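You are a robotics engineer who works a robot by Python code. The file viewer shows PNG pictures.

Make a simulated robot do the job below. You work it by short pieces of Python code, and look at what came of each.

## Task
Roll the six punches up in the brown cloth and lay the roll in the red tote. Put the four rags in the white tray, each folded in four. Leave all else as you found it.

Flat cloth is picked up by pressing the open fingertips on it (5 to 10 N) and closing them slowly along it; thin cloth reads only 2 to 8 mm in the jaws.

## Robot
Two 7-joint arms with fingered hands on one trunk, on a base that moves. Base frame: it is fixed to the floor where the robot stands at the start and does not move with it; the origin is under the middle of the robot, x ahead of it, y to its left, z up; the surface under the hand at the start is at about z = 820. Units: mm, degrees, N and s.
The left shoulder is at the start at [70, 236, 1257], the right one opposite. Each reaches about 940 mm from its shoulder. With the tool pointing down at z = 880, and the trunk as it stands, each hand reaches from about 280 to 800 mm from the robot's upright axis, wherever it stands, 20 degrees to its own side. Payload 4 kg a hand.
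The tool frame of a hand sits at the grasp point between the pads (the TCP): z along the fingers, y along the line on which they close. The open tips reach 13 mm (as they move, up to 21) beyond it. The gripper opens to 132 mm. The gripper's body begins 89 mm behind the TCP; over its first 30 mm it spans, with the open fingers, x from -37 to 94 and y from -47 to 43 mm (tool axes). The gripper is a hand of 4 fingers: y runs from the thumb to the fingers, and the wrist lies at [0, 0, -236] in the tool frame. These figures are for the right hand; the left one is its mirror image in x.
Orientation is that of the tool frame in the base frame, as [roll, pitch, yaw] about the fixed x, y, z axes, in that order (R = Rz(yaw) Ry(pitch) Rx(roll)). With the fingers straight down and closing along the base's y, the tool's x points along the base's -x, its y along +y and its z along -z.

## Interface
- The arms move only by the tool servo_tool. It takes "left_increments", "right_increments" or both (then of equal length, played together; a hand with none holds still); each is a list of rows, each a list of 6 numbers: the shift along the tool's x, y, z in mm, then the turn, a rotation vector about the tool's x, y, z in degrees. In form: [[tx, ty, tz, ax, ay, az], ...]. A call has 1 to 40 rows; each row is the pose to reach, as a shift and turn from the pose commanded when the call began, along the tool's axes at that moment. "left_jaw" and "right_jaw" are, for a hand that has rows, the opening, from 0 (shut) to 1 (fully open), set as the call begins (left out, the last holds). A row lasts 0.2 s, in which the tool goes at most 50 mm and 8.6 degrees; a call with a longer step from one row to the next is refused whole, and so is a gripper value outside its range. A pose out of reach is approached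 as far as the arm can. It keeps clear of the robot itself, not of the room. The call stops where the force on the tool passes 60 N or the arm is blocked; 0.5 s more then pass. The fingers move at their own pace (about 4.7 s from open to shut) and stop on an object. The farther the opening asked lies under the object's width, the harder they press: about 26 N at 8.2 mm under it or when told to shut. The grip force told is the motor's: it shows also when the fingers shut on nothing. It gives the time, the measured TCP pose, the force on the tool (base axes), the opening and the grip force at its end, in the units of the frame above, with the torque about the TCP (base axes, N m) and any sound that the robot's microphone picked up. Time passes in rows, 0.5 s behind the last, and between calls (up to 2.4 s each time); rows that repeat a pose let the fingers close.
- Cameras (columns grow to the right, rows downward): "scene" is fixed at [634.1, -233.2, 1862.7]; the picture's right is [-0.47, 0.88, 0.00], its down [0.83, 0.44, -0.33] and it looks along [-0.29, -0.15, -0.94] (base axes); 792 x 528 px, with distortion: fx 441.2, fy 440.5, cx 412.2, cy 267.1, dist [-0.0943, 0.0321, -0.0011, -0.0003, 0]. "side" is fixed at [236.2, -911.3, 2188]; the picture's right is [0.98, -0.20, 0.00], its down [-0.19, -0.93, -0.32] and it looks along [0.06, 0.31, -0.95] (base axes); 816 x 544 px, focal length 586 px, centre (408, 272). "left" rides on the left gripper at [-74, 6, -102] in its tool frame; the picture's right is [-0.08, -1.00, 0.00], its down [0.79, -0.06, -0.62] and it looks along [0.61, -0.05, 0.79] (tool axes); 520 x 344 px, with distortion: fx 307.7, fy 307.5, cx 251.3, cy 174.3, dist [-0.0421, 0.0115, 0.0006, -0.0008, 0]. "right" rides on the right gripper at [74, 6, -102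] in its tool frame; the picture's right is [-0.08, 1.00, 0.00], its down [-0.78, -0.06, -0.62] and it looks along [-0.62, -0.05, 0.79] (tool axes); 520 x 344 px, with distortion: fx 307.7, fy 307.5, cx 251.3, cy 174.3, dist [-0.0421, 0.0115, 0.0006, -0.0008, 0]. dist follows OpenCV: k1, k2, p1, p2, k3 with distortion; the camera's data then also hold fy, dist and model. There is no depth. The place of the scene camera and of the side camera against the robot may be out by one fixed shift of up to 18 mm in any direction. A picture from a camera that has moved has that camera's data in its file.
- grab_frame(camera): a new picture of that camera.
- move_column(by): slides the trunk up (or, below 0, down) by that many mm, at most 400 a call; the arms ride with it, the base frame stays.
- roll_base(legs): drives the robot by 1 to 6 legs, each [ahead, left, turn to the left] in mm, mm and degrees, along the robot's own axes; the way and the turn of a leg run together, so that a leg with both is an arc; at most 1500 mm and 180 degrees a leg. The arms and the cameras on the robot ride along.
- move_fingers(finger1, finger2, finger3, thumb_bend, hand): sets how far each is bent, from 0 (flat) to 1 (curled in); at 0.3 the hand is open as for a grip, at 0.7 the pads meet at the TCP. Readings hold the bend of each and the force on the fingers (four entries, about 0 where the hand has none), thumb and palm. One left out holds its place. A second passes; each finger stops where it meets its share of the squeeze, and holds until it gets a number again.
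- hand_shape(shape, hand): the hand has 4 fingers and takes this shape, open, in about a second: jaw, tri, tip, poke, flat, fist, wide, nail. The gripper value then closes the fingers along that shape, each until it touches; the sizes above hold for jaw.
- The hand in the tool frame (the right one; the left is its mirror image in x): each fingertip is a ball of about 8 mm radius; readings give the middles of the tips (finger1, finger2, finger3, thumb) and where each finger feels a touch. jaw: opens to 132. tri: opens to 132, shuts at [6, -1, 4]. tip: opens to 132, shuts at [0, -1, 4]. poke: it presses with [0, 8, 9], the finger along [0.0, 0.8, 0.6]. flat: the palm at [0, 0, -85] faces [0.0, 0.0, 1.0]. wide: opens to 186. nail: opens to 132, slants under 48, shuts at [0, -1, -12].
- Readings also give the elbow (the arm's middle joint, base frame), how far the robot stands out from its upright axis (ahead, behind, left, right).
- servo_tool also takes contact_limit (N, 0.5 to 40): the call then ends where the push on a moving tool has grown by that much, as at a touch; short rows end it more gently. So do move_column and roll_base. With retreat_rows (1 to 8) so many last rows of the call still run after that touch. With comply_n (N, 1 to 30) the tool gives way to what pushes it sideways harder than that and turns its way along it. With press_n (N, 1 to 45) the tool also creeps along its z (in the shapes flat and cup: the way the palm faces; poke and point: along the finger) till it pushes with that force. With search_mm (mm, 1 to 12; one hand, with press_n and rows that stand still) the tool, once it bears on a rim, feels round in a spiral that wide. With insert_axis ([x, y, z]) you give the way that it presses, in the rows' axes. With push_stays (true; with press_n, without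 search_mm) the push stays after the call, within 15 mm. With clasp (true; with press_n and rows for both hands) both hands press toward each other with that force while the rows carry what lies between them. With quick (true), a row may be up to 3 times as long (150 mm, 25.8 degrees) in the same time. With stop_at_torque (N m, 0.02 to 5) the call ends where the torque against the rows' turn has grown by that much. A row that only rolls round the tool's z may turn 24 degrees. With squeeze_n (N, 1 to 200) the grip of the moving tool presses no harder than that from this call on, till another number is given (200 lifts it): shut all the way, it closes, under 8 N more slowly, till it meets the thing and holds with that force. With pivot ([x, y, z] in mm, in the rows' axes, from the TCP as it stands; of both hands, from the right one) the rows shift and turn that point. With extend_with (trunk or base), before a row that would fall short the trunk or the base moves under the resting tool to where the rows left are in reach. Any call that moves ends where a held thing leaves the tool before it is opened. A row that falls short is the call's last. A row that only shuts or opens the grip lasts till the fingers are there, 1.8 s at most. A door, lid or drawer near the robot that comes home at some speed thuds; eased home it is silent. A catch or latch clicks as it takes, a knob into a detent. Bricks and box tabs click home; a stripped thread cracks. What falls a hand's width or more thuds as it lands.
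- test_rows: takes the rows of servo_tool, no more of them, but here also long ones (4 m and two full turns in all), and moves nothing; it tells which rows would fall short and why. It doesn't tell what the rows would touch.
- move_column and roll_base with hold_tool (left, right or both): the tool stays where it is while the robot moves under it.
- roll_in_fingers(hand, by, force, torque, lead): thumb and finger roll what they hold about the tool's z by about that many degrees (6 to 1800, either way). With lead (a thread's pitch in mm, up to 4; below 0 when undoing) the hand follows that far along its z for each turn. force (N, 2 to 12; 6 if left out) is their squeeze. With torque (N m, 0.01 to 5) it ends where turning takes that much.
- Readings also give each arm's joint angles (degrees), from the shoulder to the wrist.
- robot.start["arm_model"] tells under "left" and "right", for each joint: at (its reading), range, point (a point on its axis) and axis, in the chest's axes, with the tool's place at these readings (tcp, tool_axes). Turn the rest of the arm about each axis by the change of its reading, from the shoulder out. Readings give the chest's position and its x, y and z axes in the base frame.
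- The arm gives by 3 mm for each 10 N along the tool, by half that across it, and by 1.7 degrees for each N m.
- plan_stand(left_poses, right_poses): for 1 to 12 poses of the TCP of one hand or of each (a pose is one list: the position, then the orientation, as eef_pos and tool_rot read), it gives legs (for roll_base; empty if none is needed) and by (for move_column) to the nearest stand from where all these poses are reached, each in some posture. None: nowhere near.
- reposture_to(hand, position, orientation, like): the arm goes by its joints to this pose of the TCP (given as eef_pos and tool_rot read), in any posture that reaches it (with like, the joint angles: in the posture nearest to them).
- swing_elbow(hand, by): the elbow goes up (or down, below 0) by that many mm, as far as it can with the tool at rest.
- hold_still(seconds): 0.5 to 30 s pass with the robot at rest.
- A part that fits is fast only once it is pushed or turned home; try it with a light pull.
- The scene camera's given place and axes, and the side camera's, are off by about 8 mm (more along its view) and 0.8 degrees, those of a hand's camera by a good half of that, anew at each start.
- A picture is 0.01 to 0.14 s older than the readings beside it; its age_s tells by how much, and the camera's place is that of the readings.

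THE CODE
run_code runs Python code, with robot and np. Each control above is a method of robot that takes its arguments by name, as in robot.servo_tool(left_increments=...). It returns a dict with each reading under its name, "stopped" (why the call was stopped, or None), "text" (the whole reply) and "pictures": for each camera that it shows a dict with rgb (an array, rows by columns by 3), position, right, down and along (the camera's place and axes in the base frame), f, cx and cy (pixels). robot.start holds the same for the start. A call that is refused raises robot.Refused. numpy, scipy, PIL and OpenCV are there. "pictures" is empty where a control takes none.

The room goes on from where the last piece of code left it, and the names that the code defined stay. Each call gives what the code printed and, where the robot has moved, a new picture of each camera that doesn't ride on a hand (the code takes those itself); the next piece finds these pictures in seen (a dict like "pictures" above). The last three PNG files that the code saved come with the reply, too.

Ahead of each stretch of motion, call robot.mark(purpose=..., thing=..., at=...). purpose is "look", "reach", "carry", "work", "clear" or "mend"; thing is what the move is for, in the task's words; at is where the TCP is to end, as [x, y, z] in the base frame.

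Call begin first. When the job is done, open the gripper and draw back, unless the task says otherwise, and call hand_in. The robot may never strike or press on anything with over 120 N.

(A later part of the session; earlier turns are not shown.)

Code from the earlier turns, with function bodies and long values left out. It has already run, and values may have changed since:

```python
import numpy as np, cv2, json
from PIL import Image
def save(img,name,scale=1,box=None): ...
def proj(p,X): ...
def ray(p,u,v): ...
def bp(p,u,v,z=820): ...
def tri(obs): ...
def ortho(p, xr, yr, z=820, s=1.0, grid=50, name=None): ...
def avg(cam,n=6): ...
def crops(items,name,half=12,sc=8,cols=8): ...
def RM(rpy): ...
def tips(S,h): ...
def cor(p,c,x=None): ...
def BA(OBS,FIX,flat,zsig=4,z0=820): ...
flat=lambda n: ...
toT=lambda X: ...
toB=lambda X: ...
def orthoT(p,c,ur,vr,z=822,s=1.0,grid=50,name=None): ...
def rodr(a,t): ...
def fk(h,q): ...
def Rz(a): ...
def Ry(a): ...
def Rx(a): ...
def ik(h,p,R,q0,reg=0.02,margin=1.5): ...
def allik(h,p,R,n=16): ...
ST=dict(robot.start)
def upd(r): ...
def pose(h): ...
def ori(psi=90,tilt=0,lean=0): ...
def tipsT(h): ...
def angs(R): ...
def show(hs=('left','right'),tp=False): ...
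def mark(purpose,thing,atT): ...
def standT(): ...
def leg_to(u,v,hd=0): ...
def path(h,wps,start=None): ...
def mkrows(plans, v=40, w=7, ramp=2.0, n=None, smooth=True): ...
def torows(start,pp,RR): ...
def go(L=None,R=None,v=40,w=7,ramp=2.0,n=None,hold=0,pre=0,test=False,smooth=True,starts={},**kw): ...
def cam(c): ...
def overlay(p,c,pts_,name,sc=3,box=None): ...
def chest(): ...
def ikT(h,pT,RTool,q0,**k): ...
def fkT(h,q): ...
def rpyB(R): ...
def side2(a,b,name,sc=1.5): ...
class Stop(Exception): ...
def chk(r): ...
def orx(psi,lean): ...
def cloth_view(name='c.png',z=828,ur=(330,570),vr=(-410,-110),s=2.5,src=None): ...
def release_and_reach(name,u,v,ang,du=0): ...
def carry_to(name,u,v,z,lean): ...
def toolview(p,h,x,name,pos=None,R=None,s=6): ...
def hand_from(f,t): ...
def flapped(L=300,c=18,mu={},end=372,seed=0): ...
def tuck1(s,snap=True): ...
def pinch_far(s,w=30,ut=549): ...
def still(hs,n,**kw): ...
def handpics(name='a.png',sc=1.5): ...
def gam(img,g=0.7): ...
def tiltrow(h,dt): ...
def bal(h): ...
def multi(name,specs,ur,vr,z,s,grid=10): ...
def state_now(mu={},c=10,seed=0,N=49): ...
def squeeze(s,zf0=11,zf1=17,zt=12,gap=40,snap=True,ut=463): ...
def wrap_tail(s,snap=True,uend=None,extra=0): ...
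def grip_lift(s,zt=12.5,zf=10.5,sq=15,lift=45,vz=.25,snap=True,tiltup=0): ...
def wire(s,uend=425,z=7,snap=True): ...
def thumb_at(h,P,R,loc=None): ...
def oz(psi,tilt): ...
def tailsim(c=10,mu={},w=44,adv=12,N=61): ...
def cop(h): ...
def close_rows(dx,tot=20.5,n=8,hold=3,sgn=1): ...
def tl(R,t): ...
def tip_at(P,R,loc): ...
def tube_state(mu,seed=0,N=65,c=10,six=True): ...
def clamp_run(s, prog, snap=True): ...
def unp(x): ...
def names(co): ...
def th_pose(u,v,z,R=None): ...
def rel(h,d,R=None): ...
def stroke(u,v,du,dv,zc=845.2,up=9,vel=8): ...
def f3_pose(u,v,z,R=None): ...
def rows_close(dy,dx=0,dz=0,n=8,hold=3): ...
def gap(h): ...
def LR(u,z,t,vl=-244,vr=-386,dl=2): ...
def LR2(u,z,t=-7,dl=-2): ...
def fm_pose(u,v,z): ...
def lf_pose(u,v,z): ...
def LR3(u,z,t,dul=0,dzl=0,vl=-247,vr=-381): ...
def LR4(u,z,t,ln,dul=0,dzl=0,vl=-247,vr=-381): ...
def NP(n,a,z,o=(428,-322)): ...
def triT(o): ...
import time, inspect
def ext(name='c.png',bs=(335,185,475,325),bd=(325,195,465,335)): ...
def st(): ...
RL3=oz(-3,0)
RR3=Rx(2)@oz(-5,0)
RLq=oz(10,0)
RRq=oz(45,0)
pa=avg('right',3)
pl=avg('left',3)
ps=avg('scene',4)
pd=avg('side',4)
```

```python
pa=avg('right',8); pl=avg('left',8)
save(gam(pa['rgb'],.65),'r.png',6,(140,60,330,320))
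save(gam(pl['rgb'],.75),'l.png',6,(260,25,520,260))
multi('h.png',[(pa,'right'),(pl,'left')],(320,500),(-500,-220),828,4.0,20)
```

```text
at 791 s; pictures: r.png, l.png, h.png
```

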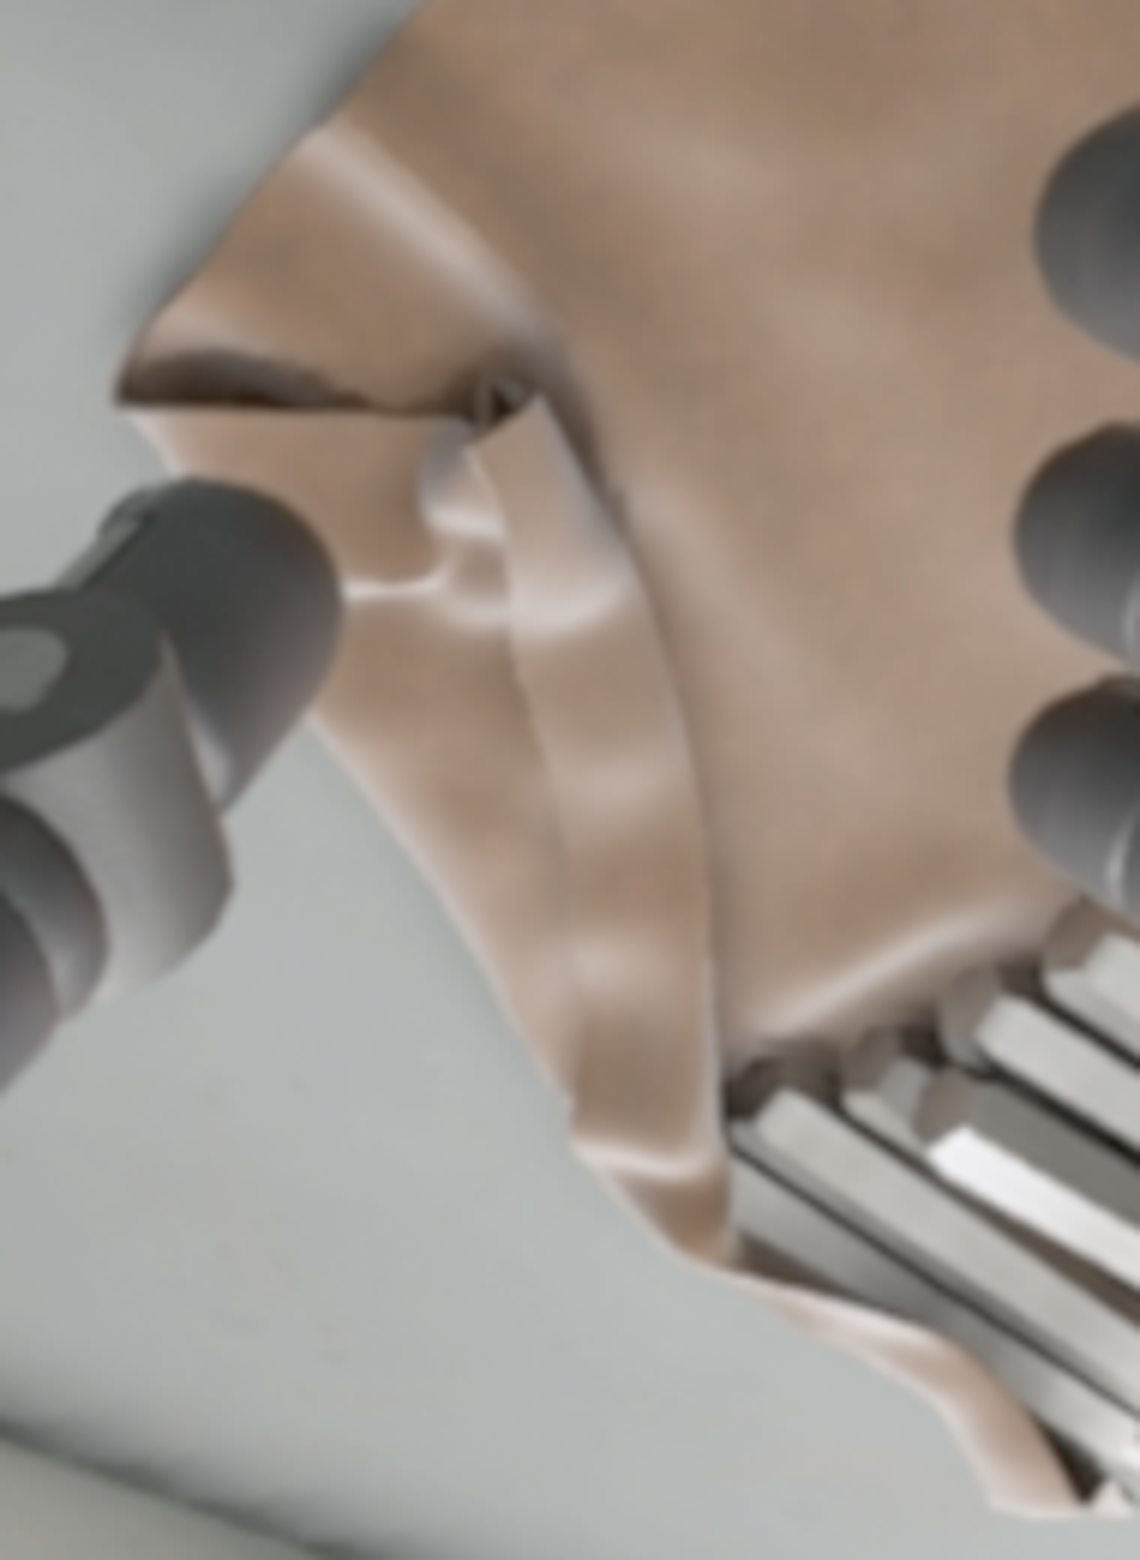

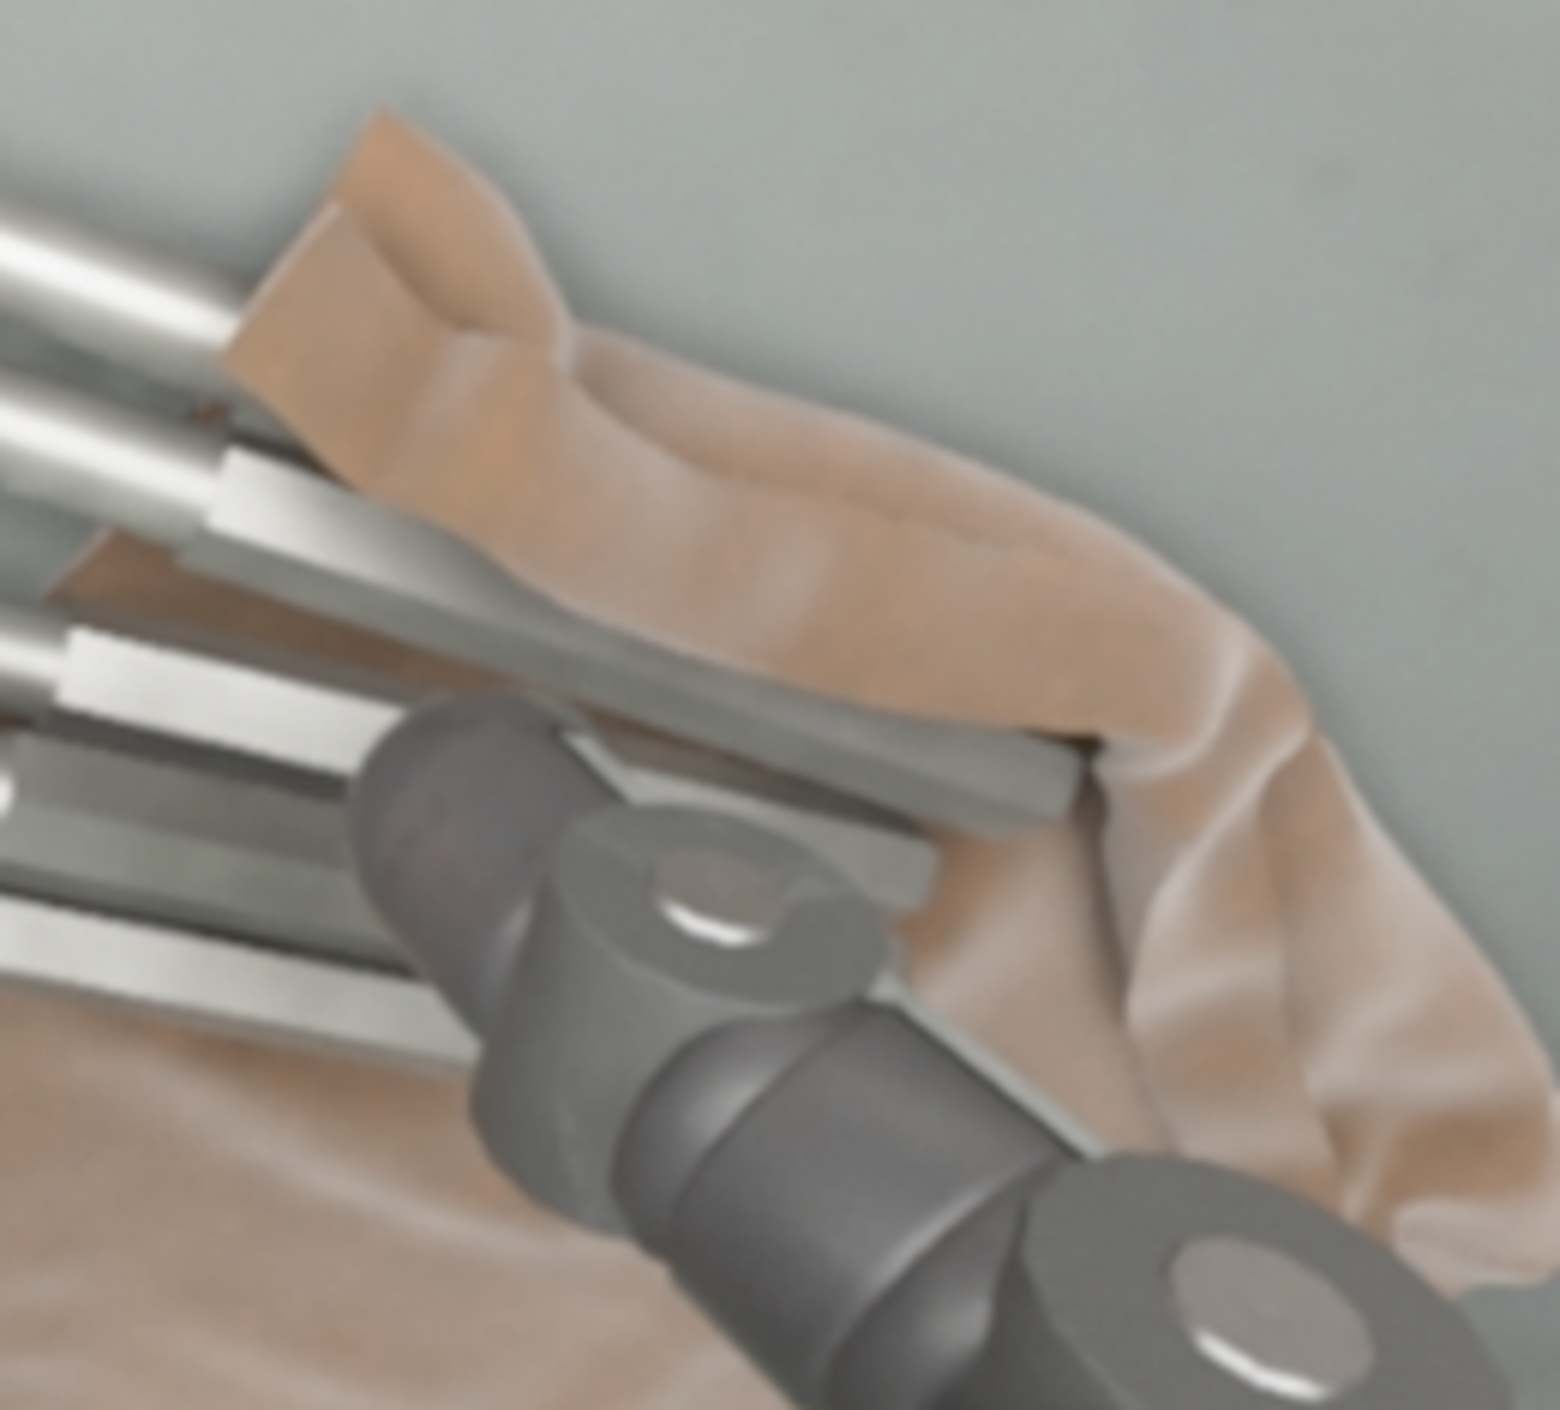

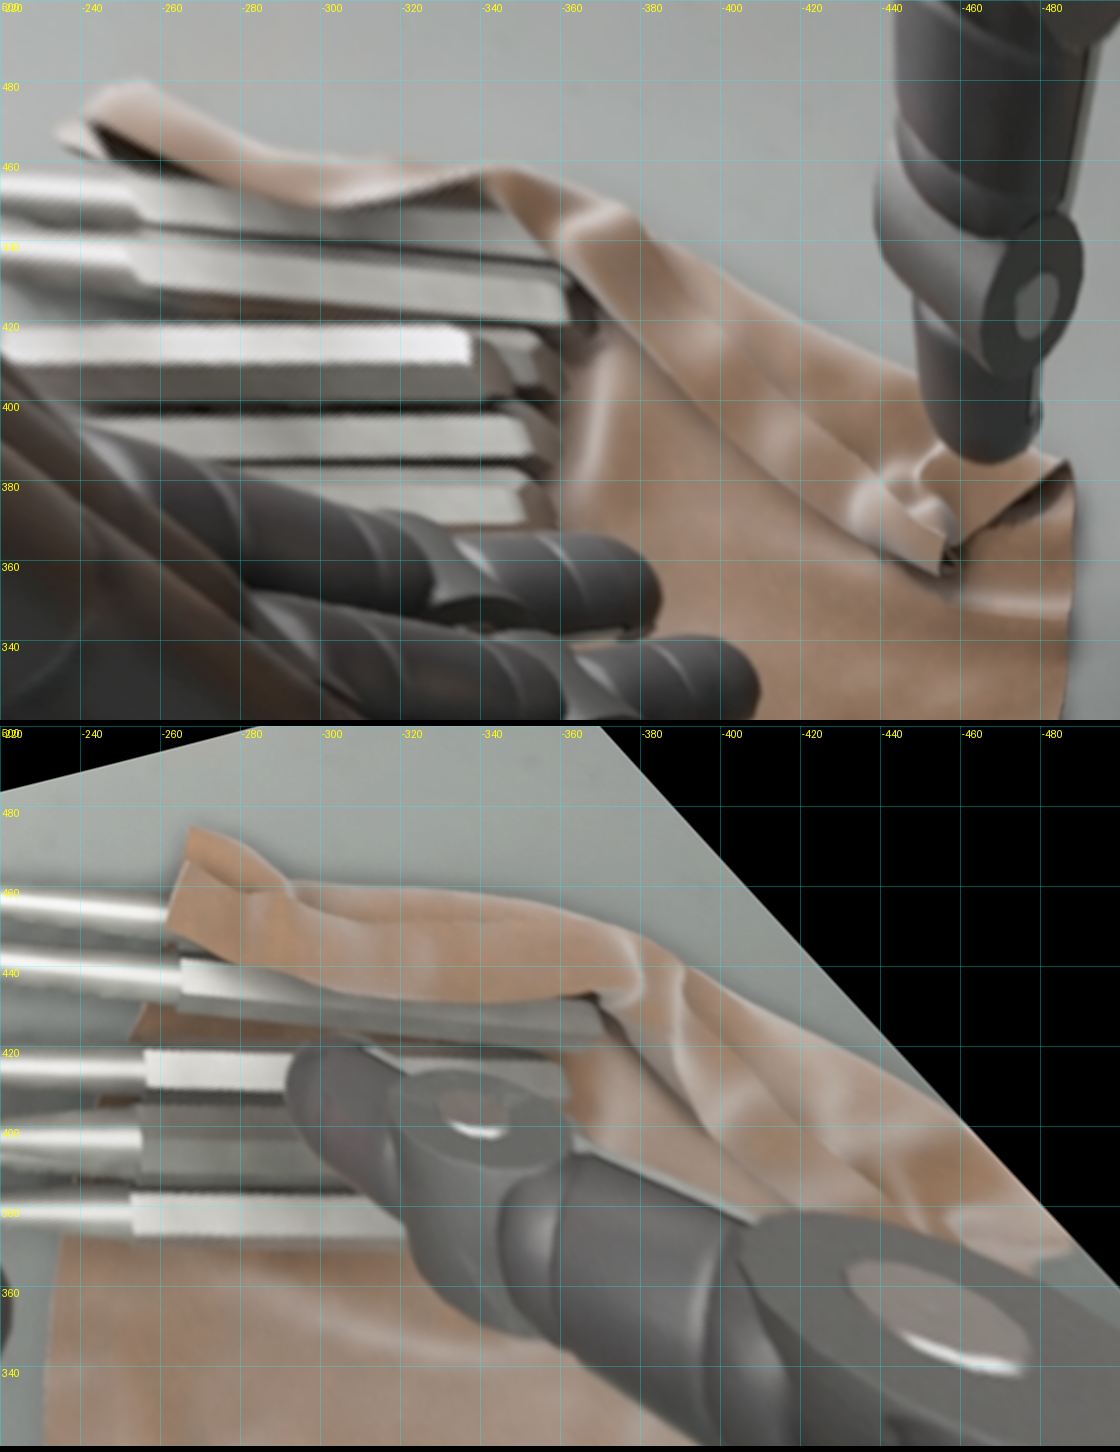

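```python
ps=avg('scene',8); pd=avg('side',8)
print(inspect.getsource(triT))
cs,cd,cr,cl=cor(ps,'scene'),cor(pd,'side'),cor(pa,'right'),cor(pl,'left')
def ray(c,x,y,zs=(822,830,838,846)): return [toT(bp(c,x,y,z)).round(0).tolist() for z in zs]
print('R hem fold corner',ray(cr,230,126.3)); print('R hem free corner',ray(cr,218,135))
print('L fold corner',ray(cl,260+225/6,25+355/6)); print('L hem corner',ray(cl,260+338/6,25+205/6)); print('L far fold',ray(cl,260+383/6,25+108/6))
print('L fold corner from R',ray(cr,140+1090/6,60+1505/6))
ims=[orthoT(p,c,(330,420),(-500,-410),z=z,s=6,grid=10) for z in (826,838) for p,c in ((ps,'scene'),(pa,'right'))]
W,H=ims[0].size; im=Image.new('RGB',(2*W+8,2*H+8))
for i,x in enumerate(ims): im.paste(x,((i%2)*(W+8),(i//2)*(H+8)))
Image.fromarray(gam(np.array(im),.7)).save('m.png')
```

```text
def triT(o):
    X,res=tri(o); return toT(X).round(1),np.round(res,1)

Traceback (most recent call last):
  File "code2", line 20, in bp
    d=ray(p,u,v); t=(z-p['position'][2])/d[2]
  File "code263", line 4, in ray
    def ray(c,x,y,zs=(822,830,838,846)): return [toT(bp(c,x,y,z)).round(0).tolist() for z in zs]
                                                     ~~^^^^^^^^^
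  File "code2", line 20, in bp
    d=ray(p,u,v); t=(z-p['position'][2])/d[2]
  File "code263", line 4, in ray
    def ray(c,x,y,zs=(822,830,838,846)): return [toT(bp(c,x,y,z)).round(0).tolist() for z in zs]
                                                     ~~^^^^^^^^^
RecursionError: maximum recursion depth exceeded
at 791 s; pictures: none, as the robot has not moved
```

```python
import linecache
src=''.join(linecache.getlines('code2'))
i=src.index('def ray('); j=src.index('\ndef ',i+5)
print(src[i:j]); exec(src[i:j],globals())
def rayz(c,x,y,zs=(822,830,838,846)): return [toT(bp(c,x,y,z)).round(0).tolist() for z in zs]
print('R hem fold corner',rayz(cr,230,126.3)); print('R hem free corner',rayz(cr,218,135))
print('L fold corner',rayz(cl,260+225/6,25+355/6)); print('L hem corner',rayz(cl,260+338/6,25+205/6)); print('L far fold',rayz(cl,260+383/6,25+108/6))
print('L fold corner from R',rayz(cr,140+1090/6,60+1505/6))
ims=[orthoT(p,c,(330,420),(-500,-410),z=z,s=6,grid=10) for z in (826,838) for p,c in ((ps,'scene'),(pa,'right'))]
W,H=ims[0].size; im=Image.new('RGB',(2*W+8,2*H+8))
for i,x in enumerate(ims): im.paste(x,((i%2)*(W+8),(i//2)*(H+8)))
Image.fromarray(gam(np.array(im),.7)).save('m.png')
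```

```text
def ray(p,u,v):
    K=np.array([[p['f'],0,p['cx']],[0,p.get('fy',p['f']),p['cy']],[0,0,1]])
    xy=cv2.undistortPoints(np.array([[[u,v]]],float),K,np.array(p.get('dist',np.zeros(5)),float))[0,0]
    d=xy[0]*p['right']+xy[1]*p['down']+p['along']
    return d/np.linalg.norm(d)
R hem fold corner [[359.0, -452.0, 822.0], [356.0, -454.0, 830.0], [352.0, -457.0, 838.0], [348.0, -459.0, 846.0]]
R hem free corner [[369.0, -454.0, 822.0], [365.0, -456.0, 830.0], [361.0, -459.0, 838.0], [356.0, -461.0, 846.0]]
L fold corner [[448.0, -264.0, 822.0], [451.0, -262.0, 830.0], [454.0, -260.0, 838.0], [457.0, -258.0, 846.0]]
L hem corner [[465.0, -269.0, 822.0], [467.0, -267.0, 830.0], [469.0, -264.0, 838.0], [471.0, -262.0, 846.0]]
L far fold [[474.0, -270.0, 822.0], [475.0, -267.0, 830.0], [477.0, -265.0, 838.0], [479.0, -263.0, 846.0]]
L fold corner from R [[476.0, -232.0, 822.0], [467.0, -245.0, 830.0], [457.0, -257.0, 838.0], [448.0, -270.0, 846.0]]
at 791 s; pictures: m.png
```

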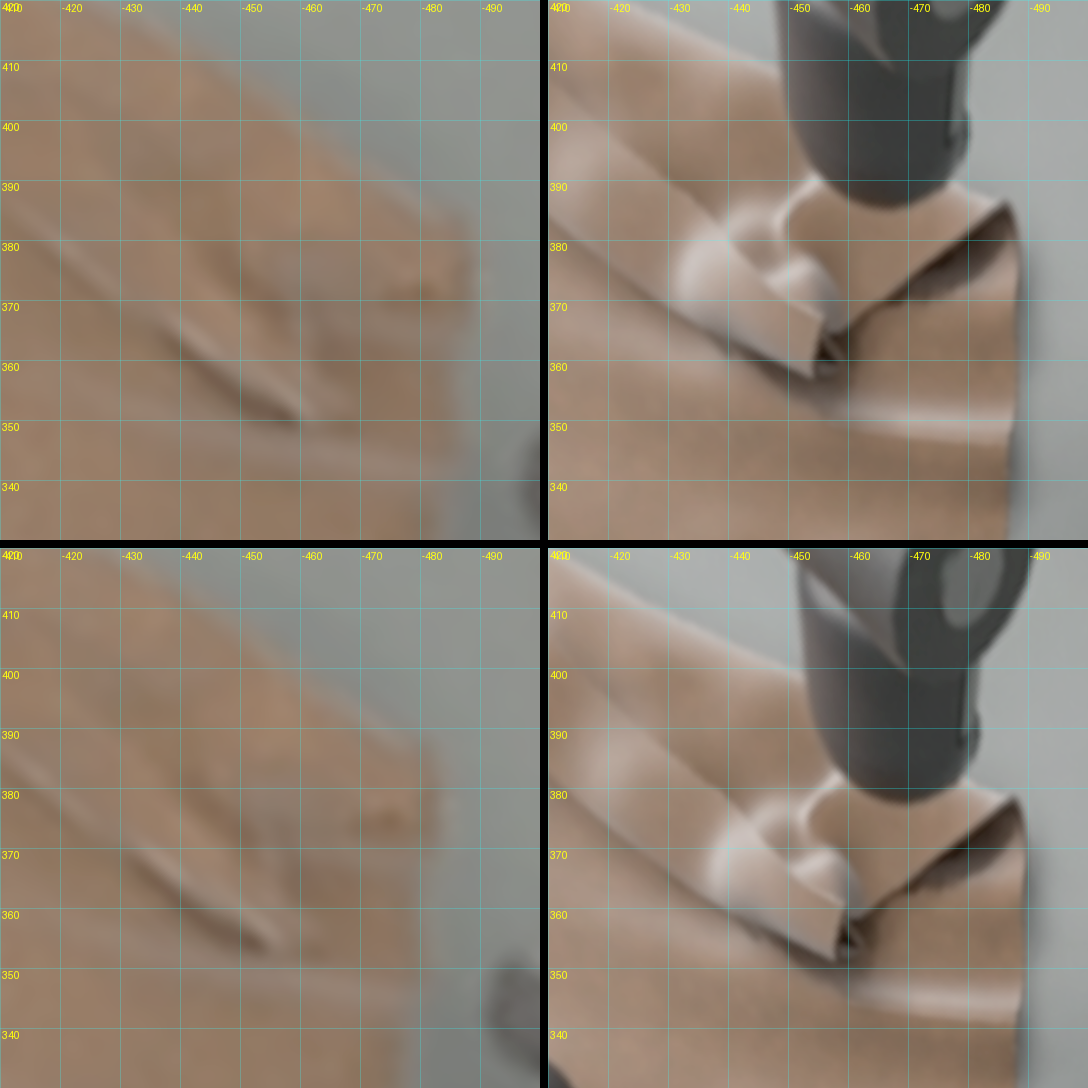

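```python
RRq=oz(51,0); RLs=oz(88,-25)
f2=np.array([0,55,5.])
mark('mend','brown cloth',(366,-447,838))
chk(go(R=[((355,-450,868),RRq),((366,-447,850),RRq),((366,-447,838),RRq)],
       L=[((440,-255,915),oz(50,-10)),(tip_at((418,-290,880),RLs,f2),RLs),(tip_at((424,-294,856),RLs,f2),RLs)],v=12,right_jaw=0.26,left_jaw=0.7))
show(tp=True)
pa0=cam('right')
r=upd(robot.servo_tool(right_increments=[[0.]*6]*7,right_jaw=0,squeeze_n=11))
show(['right'],tp=True); print(gap('right'))
pa=cam('right'); side2(gam(pa0['rgb'],.7),gam(pa['rgb'],.7),'a.png',1.8)
pl=cam('left'); save(gam(pl['rgb'],.8),'l.png',2)
```

```text
left T [ 472.  -295.6  883.4] psi,tilt,lean [ 87.5 -25.   -0.8] F [-0.   0.1  0.6] w 92.1 g 0.1 ff [0.0, 0.1, 0.0, 0.0, 0.0, 0.0] q [  92.    5. -108.   92.  -70.  -23.   -6.]
   tips [[-22.9, 54.7, 5.1], [0.0, 53.7, 5.0], [23.4, 54.0, 5.7], [0.2, -55.8, 5.2]] bend [0.42, 0.42, 0.42, 0.42] T [[425.6, -270.7, 855.8], [425.5, -293.6, 856.2], [424.6, -316.9, 855.3], [524.7, -298.0, 902.3]]
right T [ 366.6 -446.8  838.1] psi,tilt,lean [51.3  0.1 -0.2] F [-0.2  0.8  1.1] w 35.7 g 0.1 ff [0.0, 0.0, 0.1, 0.1, 0.1, 0.0] q [  97.   36. -120.  110.  -64.   -3.   20.]
   tips [[23.5, 25.5, 5.3], [-0.1, 24.7, 5.1], [-22.8, 24.9, 5.1], [-0.1, -26.8, 2.9]] bend [0.6, 0.6, 0.6, 0.59] T [[332.0, -449.2, 832.9], [347.4, -431.3, 833.0], [361.4, -413.5, 832.9], [387.6, -463.5, 835.2]]
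t 794.3 stopped None []
right T [ 366.8 -446.9  838.4] psi,tilt,lean [51.2  0.1 -0.1] F [-0.2  0.9  1.2] w 0.0 g 10.9 ff [0.1, 0.0, 0.0, 0.1, 0.0, 0.0] q [  97.   36. -120.  110.  -64.   -3.   20.]
   tips [[23.7, -2.5, 3.3], [-0.2, 6.7, 7.0], [-23.8, -3.0, 1.9], [0.1, -9.9, 3.7]] bend [0.74, 0.7, 0.75, 0.7] T [[353.9, -466.9, 835.1], [361.7, -442.5, 831.4], [384.0, -430.2, 836.5], [374.4, -453.2, 834.7]]
t 798.1 stopped None []
16.9
at 799 s; pictures: scene, side, a.png, l.png
```

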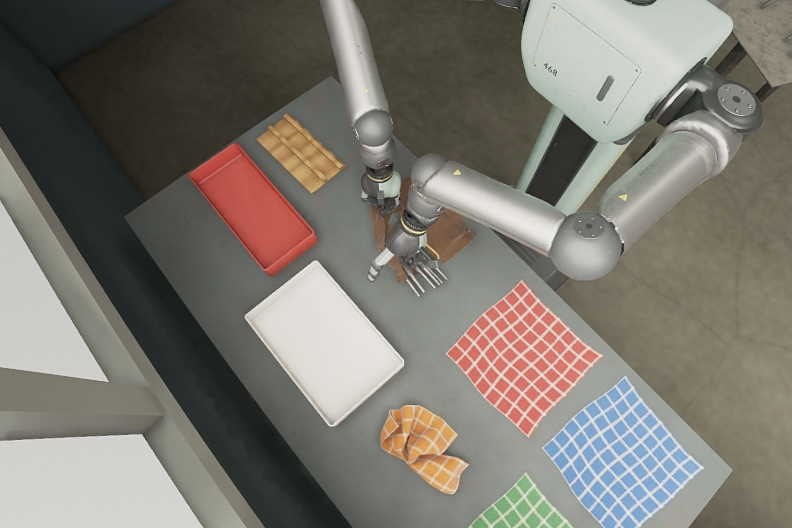

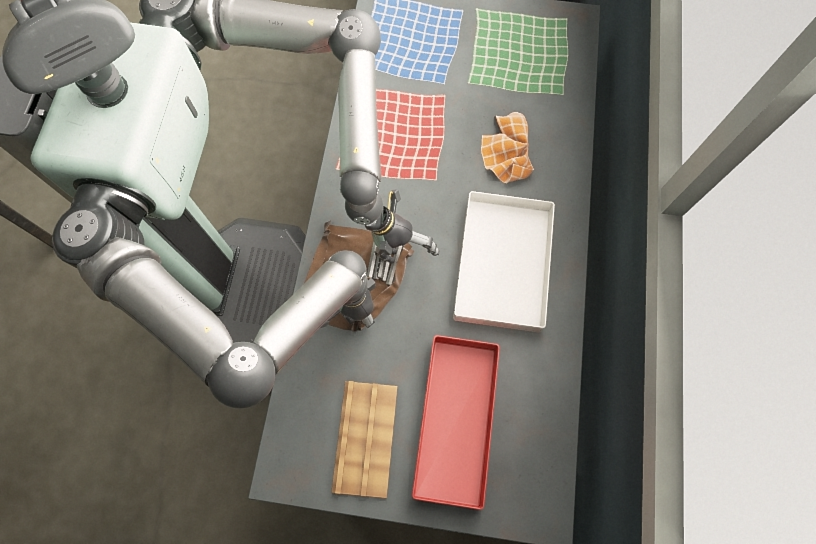

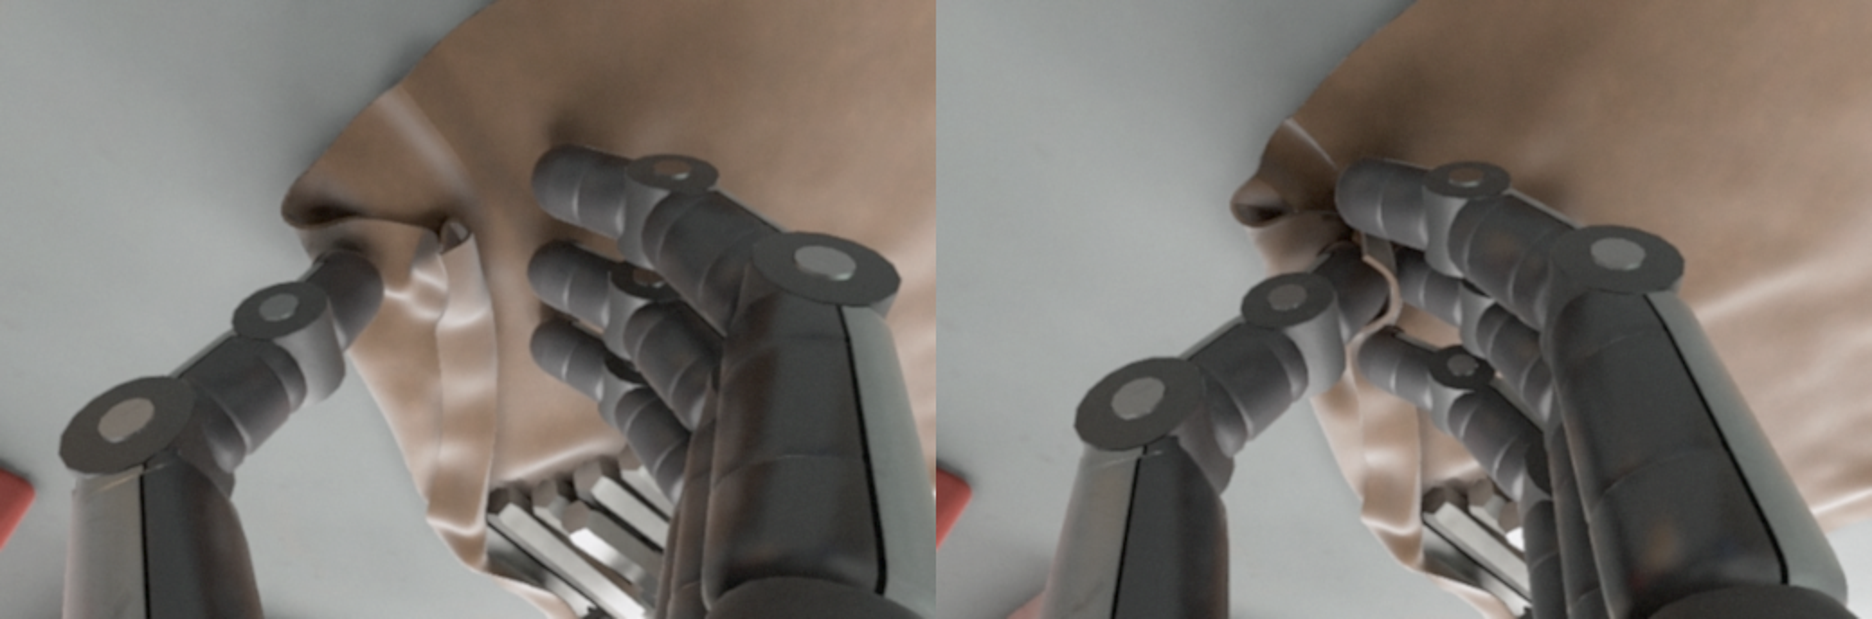

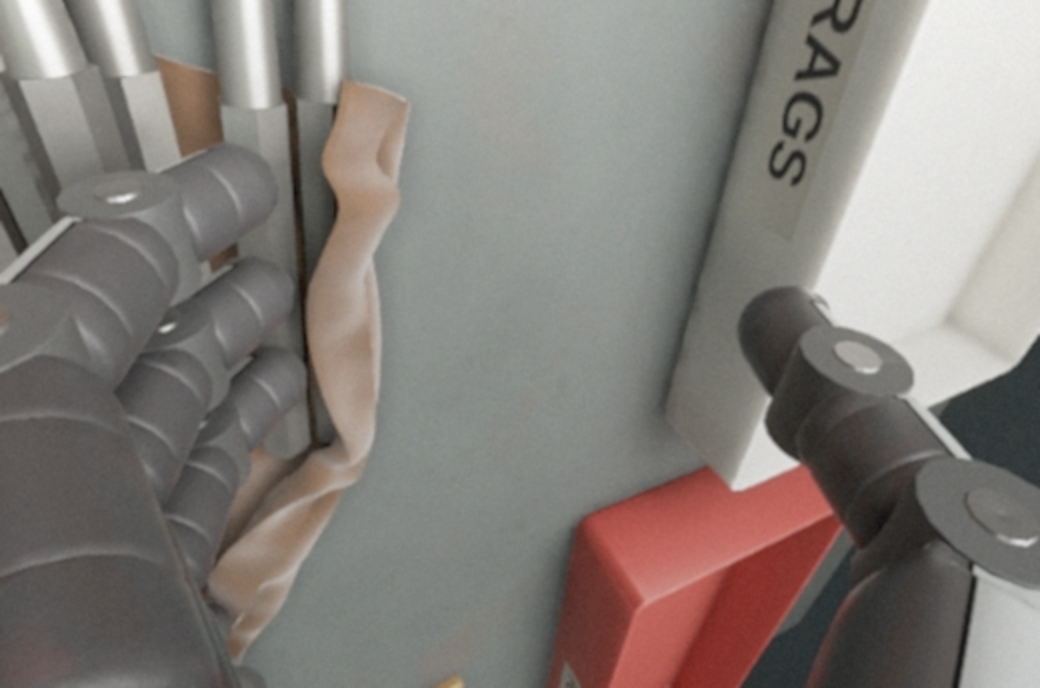

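```python
mark('mend','brown cloth',(497,-465,856))
RR4=oz(62,0)
chk(go(R=[((385,-453,868),oz(54,0)),((440,-463,875),RR4),((494,-466,858),RR4)],v=16))
show(['right']); print(gap('right'))
ps=cam('scene'); pd=cam('side')
multi('m.png',[(ps,'scene'),(pd,'side')],(180,560),(-520,-180),825,2.2,20)
pl=cam('left'); save(gam(pl['rgb'],.8),'l.png',2)
```

```text
right T [ 493.6 -465.7  858. ] psi,tilt,lean [61.7  0.  -0.2] F [-0.9  1.2  0.9] w 0.0 g 11.1 ff [0.1, 0.0, 0.0, 0.0, 0.0, 0.0] q [  99.   26. -123.   82.  -63.   12.   -6.]
t 801.7 stopped None []
16.9
at 802 s; pictures: scene, side, m.png, l.png
```

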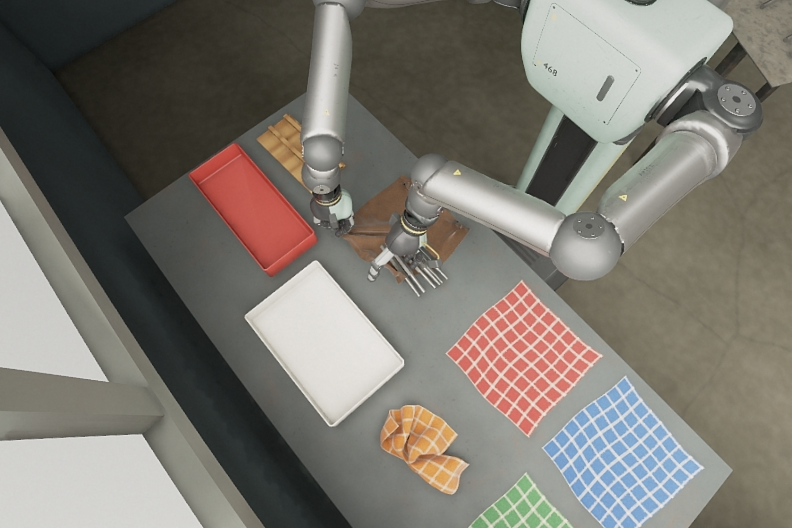

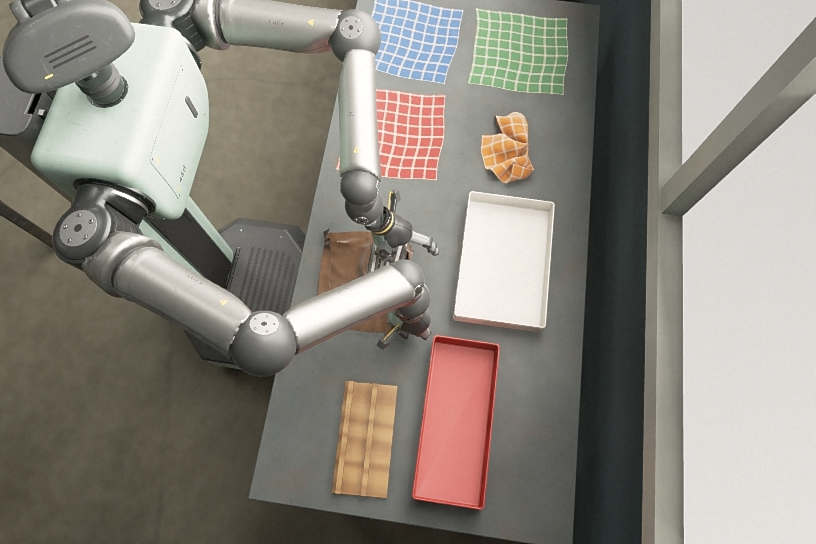

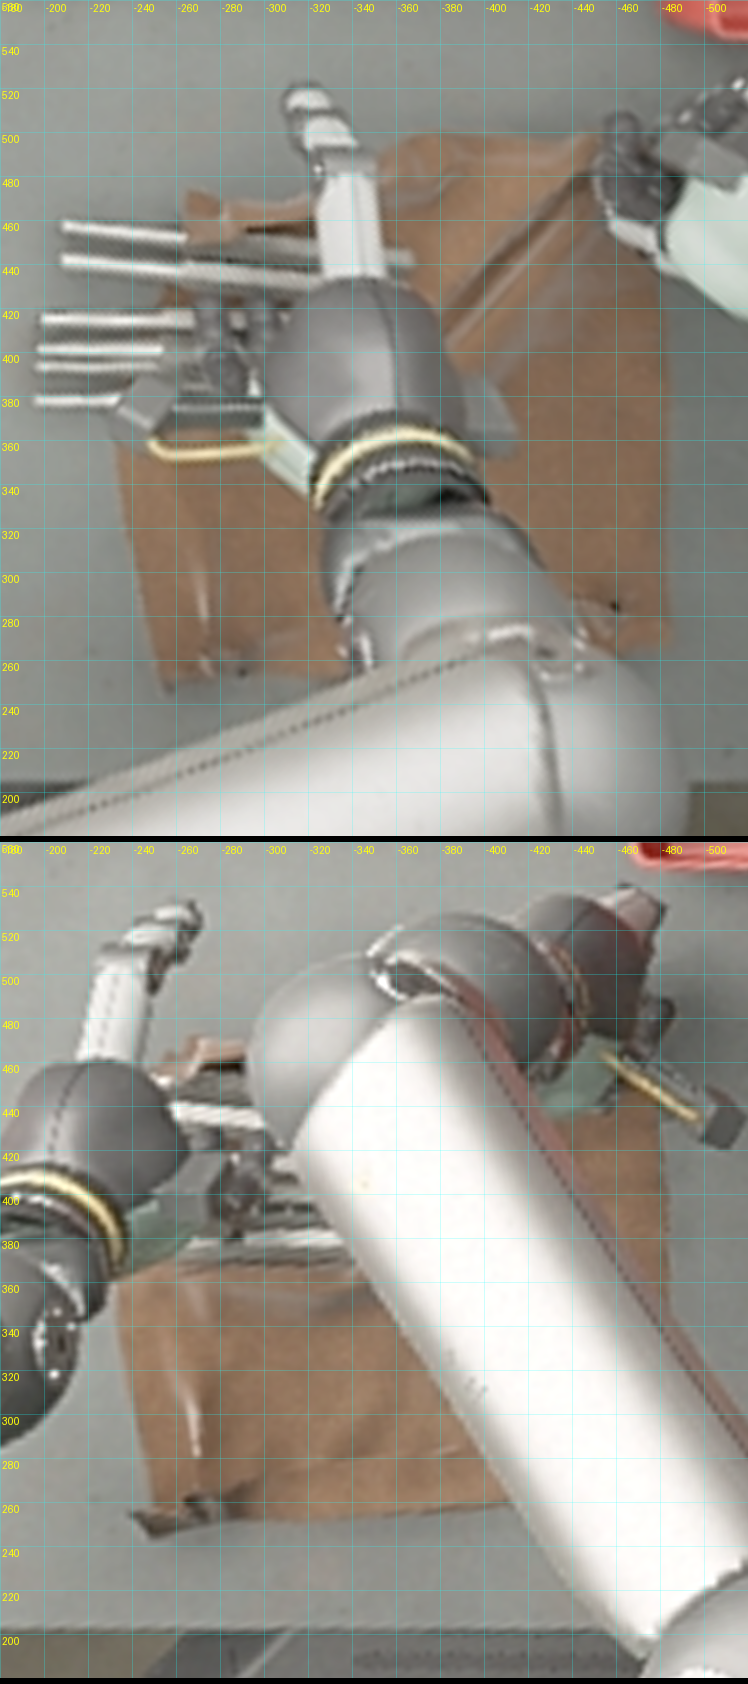

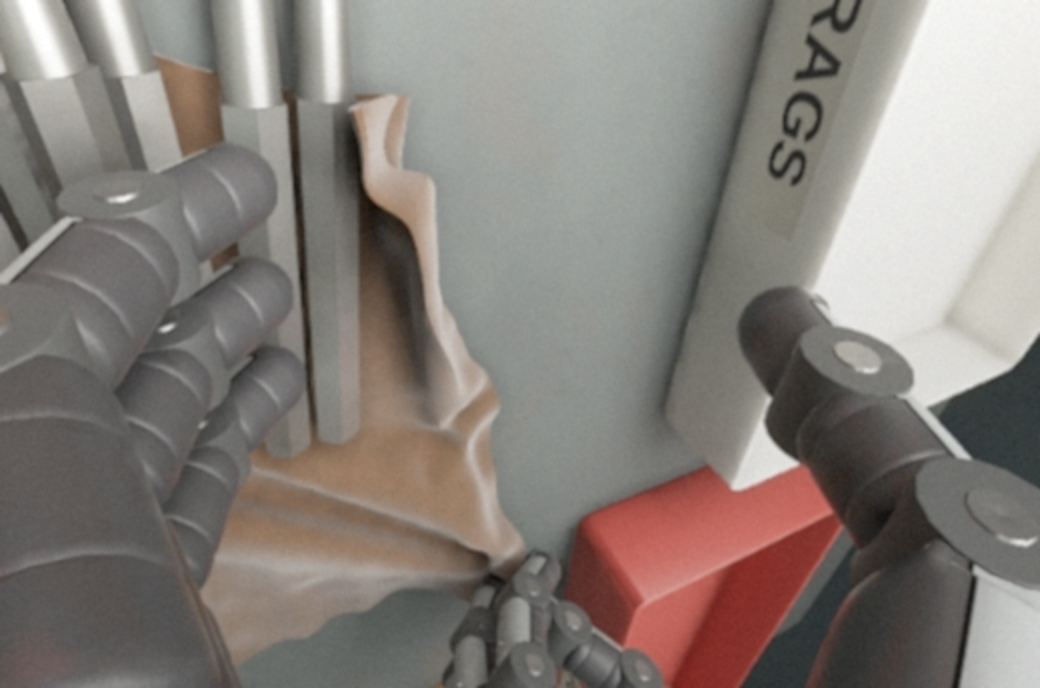

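```python
RLs=oz(90,-33); f2=np.array(ST['left_fingertips'][1])
mark('mend','brown cloth',tip_at((497,-290,829.5),RLs,f2))
chk(go(L=[(tip_at(p,RLs,f2),RLs) for p in ((440,-297,843),(462,-296,841),(474,-294,833),(497,-290,829.5))],v=7))
show(tp=True)
ps=cam('scene'); pd=cam('side')
multi('m.png',[(ps,'scene'),(pd,'side')],(180,560),(-520,-180),825,2.2,20)
pl=cam('left'); save(gam(pl['rgb'],.8),'l.png',2)
```

```text
left T [ 539.7 -289.1  862.3] psi,tilt,lean [ 90.4 -32.7  -0. ] F [0.  0.  0.6] w 92.1 g 0.0 ff [0.0, 0.0, 0.1, 0.2, 0.0, 0.0] q [  90.    3. -112.   82.  -61.  -29.  -12.]
   tips [[-22.9, 54.7, 5.1], [0.0, 53.7, 5.0], [23.4, 54.0, 5.7], [0.2, -55.8, 5.2]] bend [0.42, 0.42, 0.42, 0.42] T [[496.3, -266.5, 828.4], [497.2, -289.4, 829.1], [497.5, -312.8, 828.4], [589.5, -288.9, 888.1]]
right T [ 493.7 -465.7  857.8] psi,tilt,lean [61.7 -0.1 -0.3] F [-0.9  1.2  0.8] w 0.0 g 11.3 ff [0.0, 0.0, 0.1, 0.0, 0.1, 0.0] q [  99.   27. -123.   82.  -63.   12.   -6.]
   tips [[23.7, -2.5, 3.3], [-0.2, 6.7, 7.0], [-23.8, -3.0, 1.9], [0.1, -9.9, 3.7]] bend [0.74, 0.7, 0.75, 0.7] T [[484.7, -487.8, 854.6], [487.9, -462.4, 850.8], [507.7, -446.2, 855.8], [502.4, -470.5, 854.1]]
t 804.6 stopped None []
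at 805 s; pictures: scene, side, m.png, l.png
```

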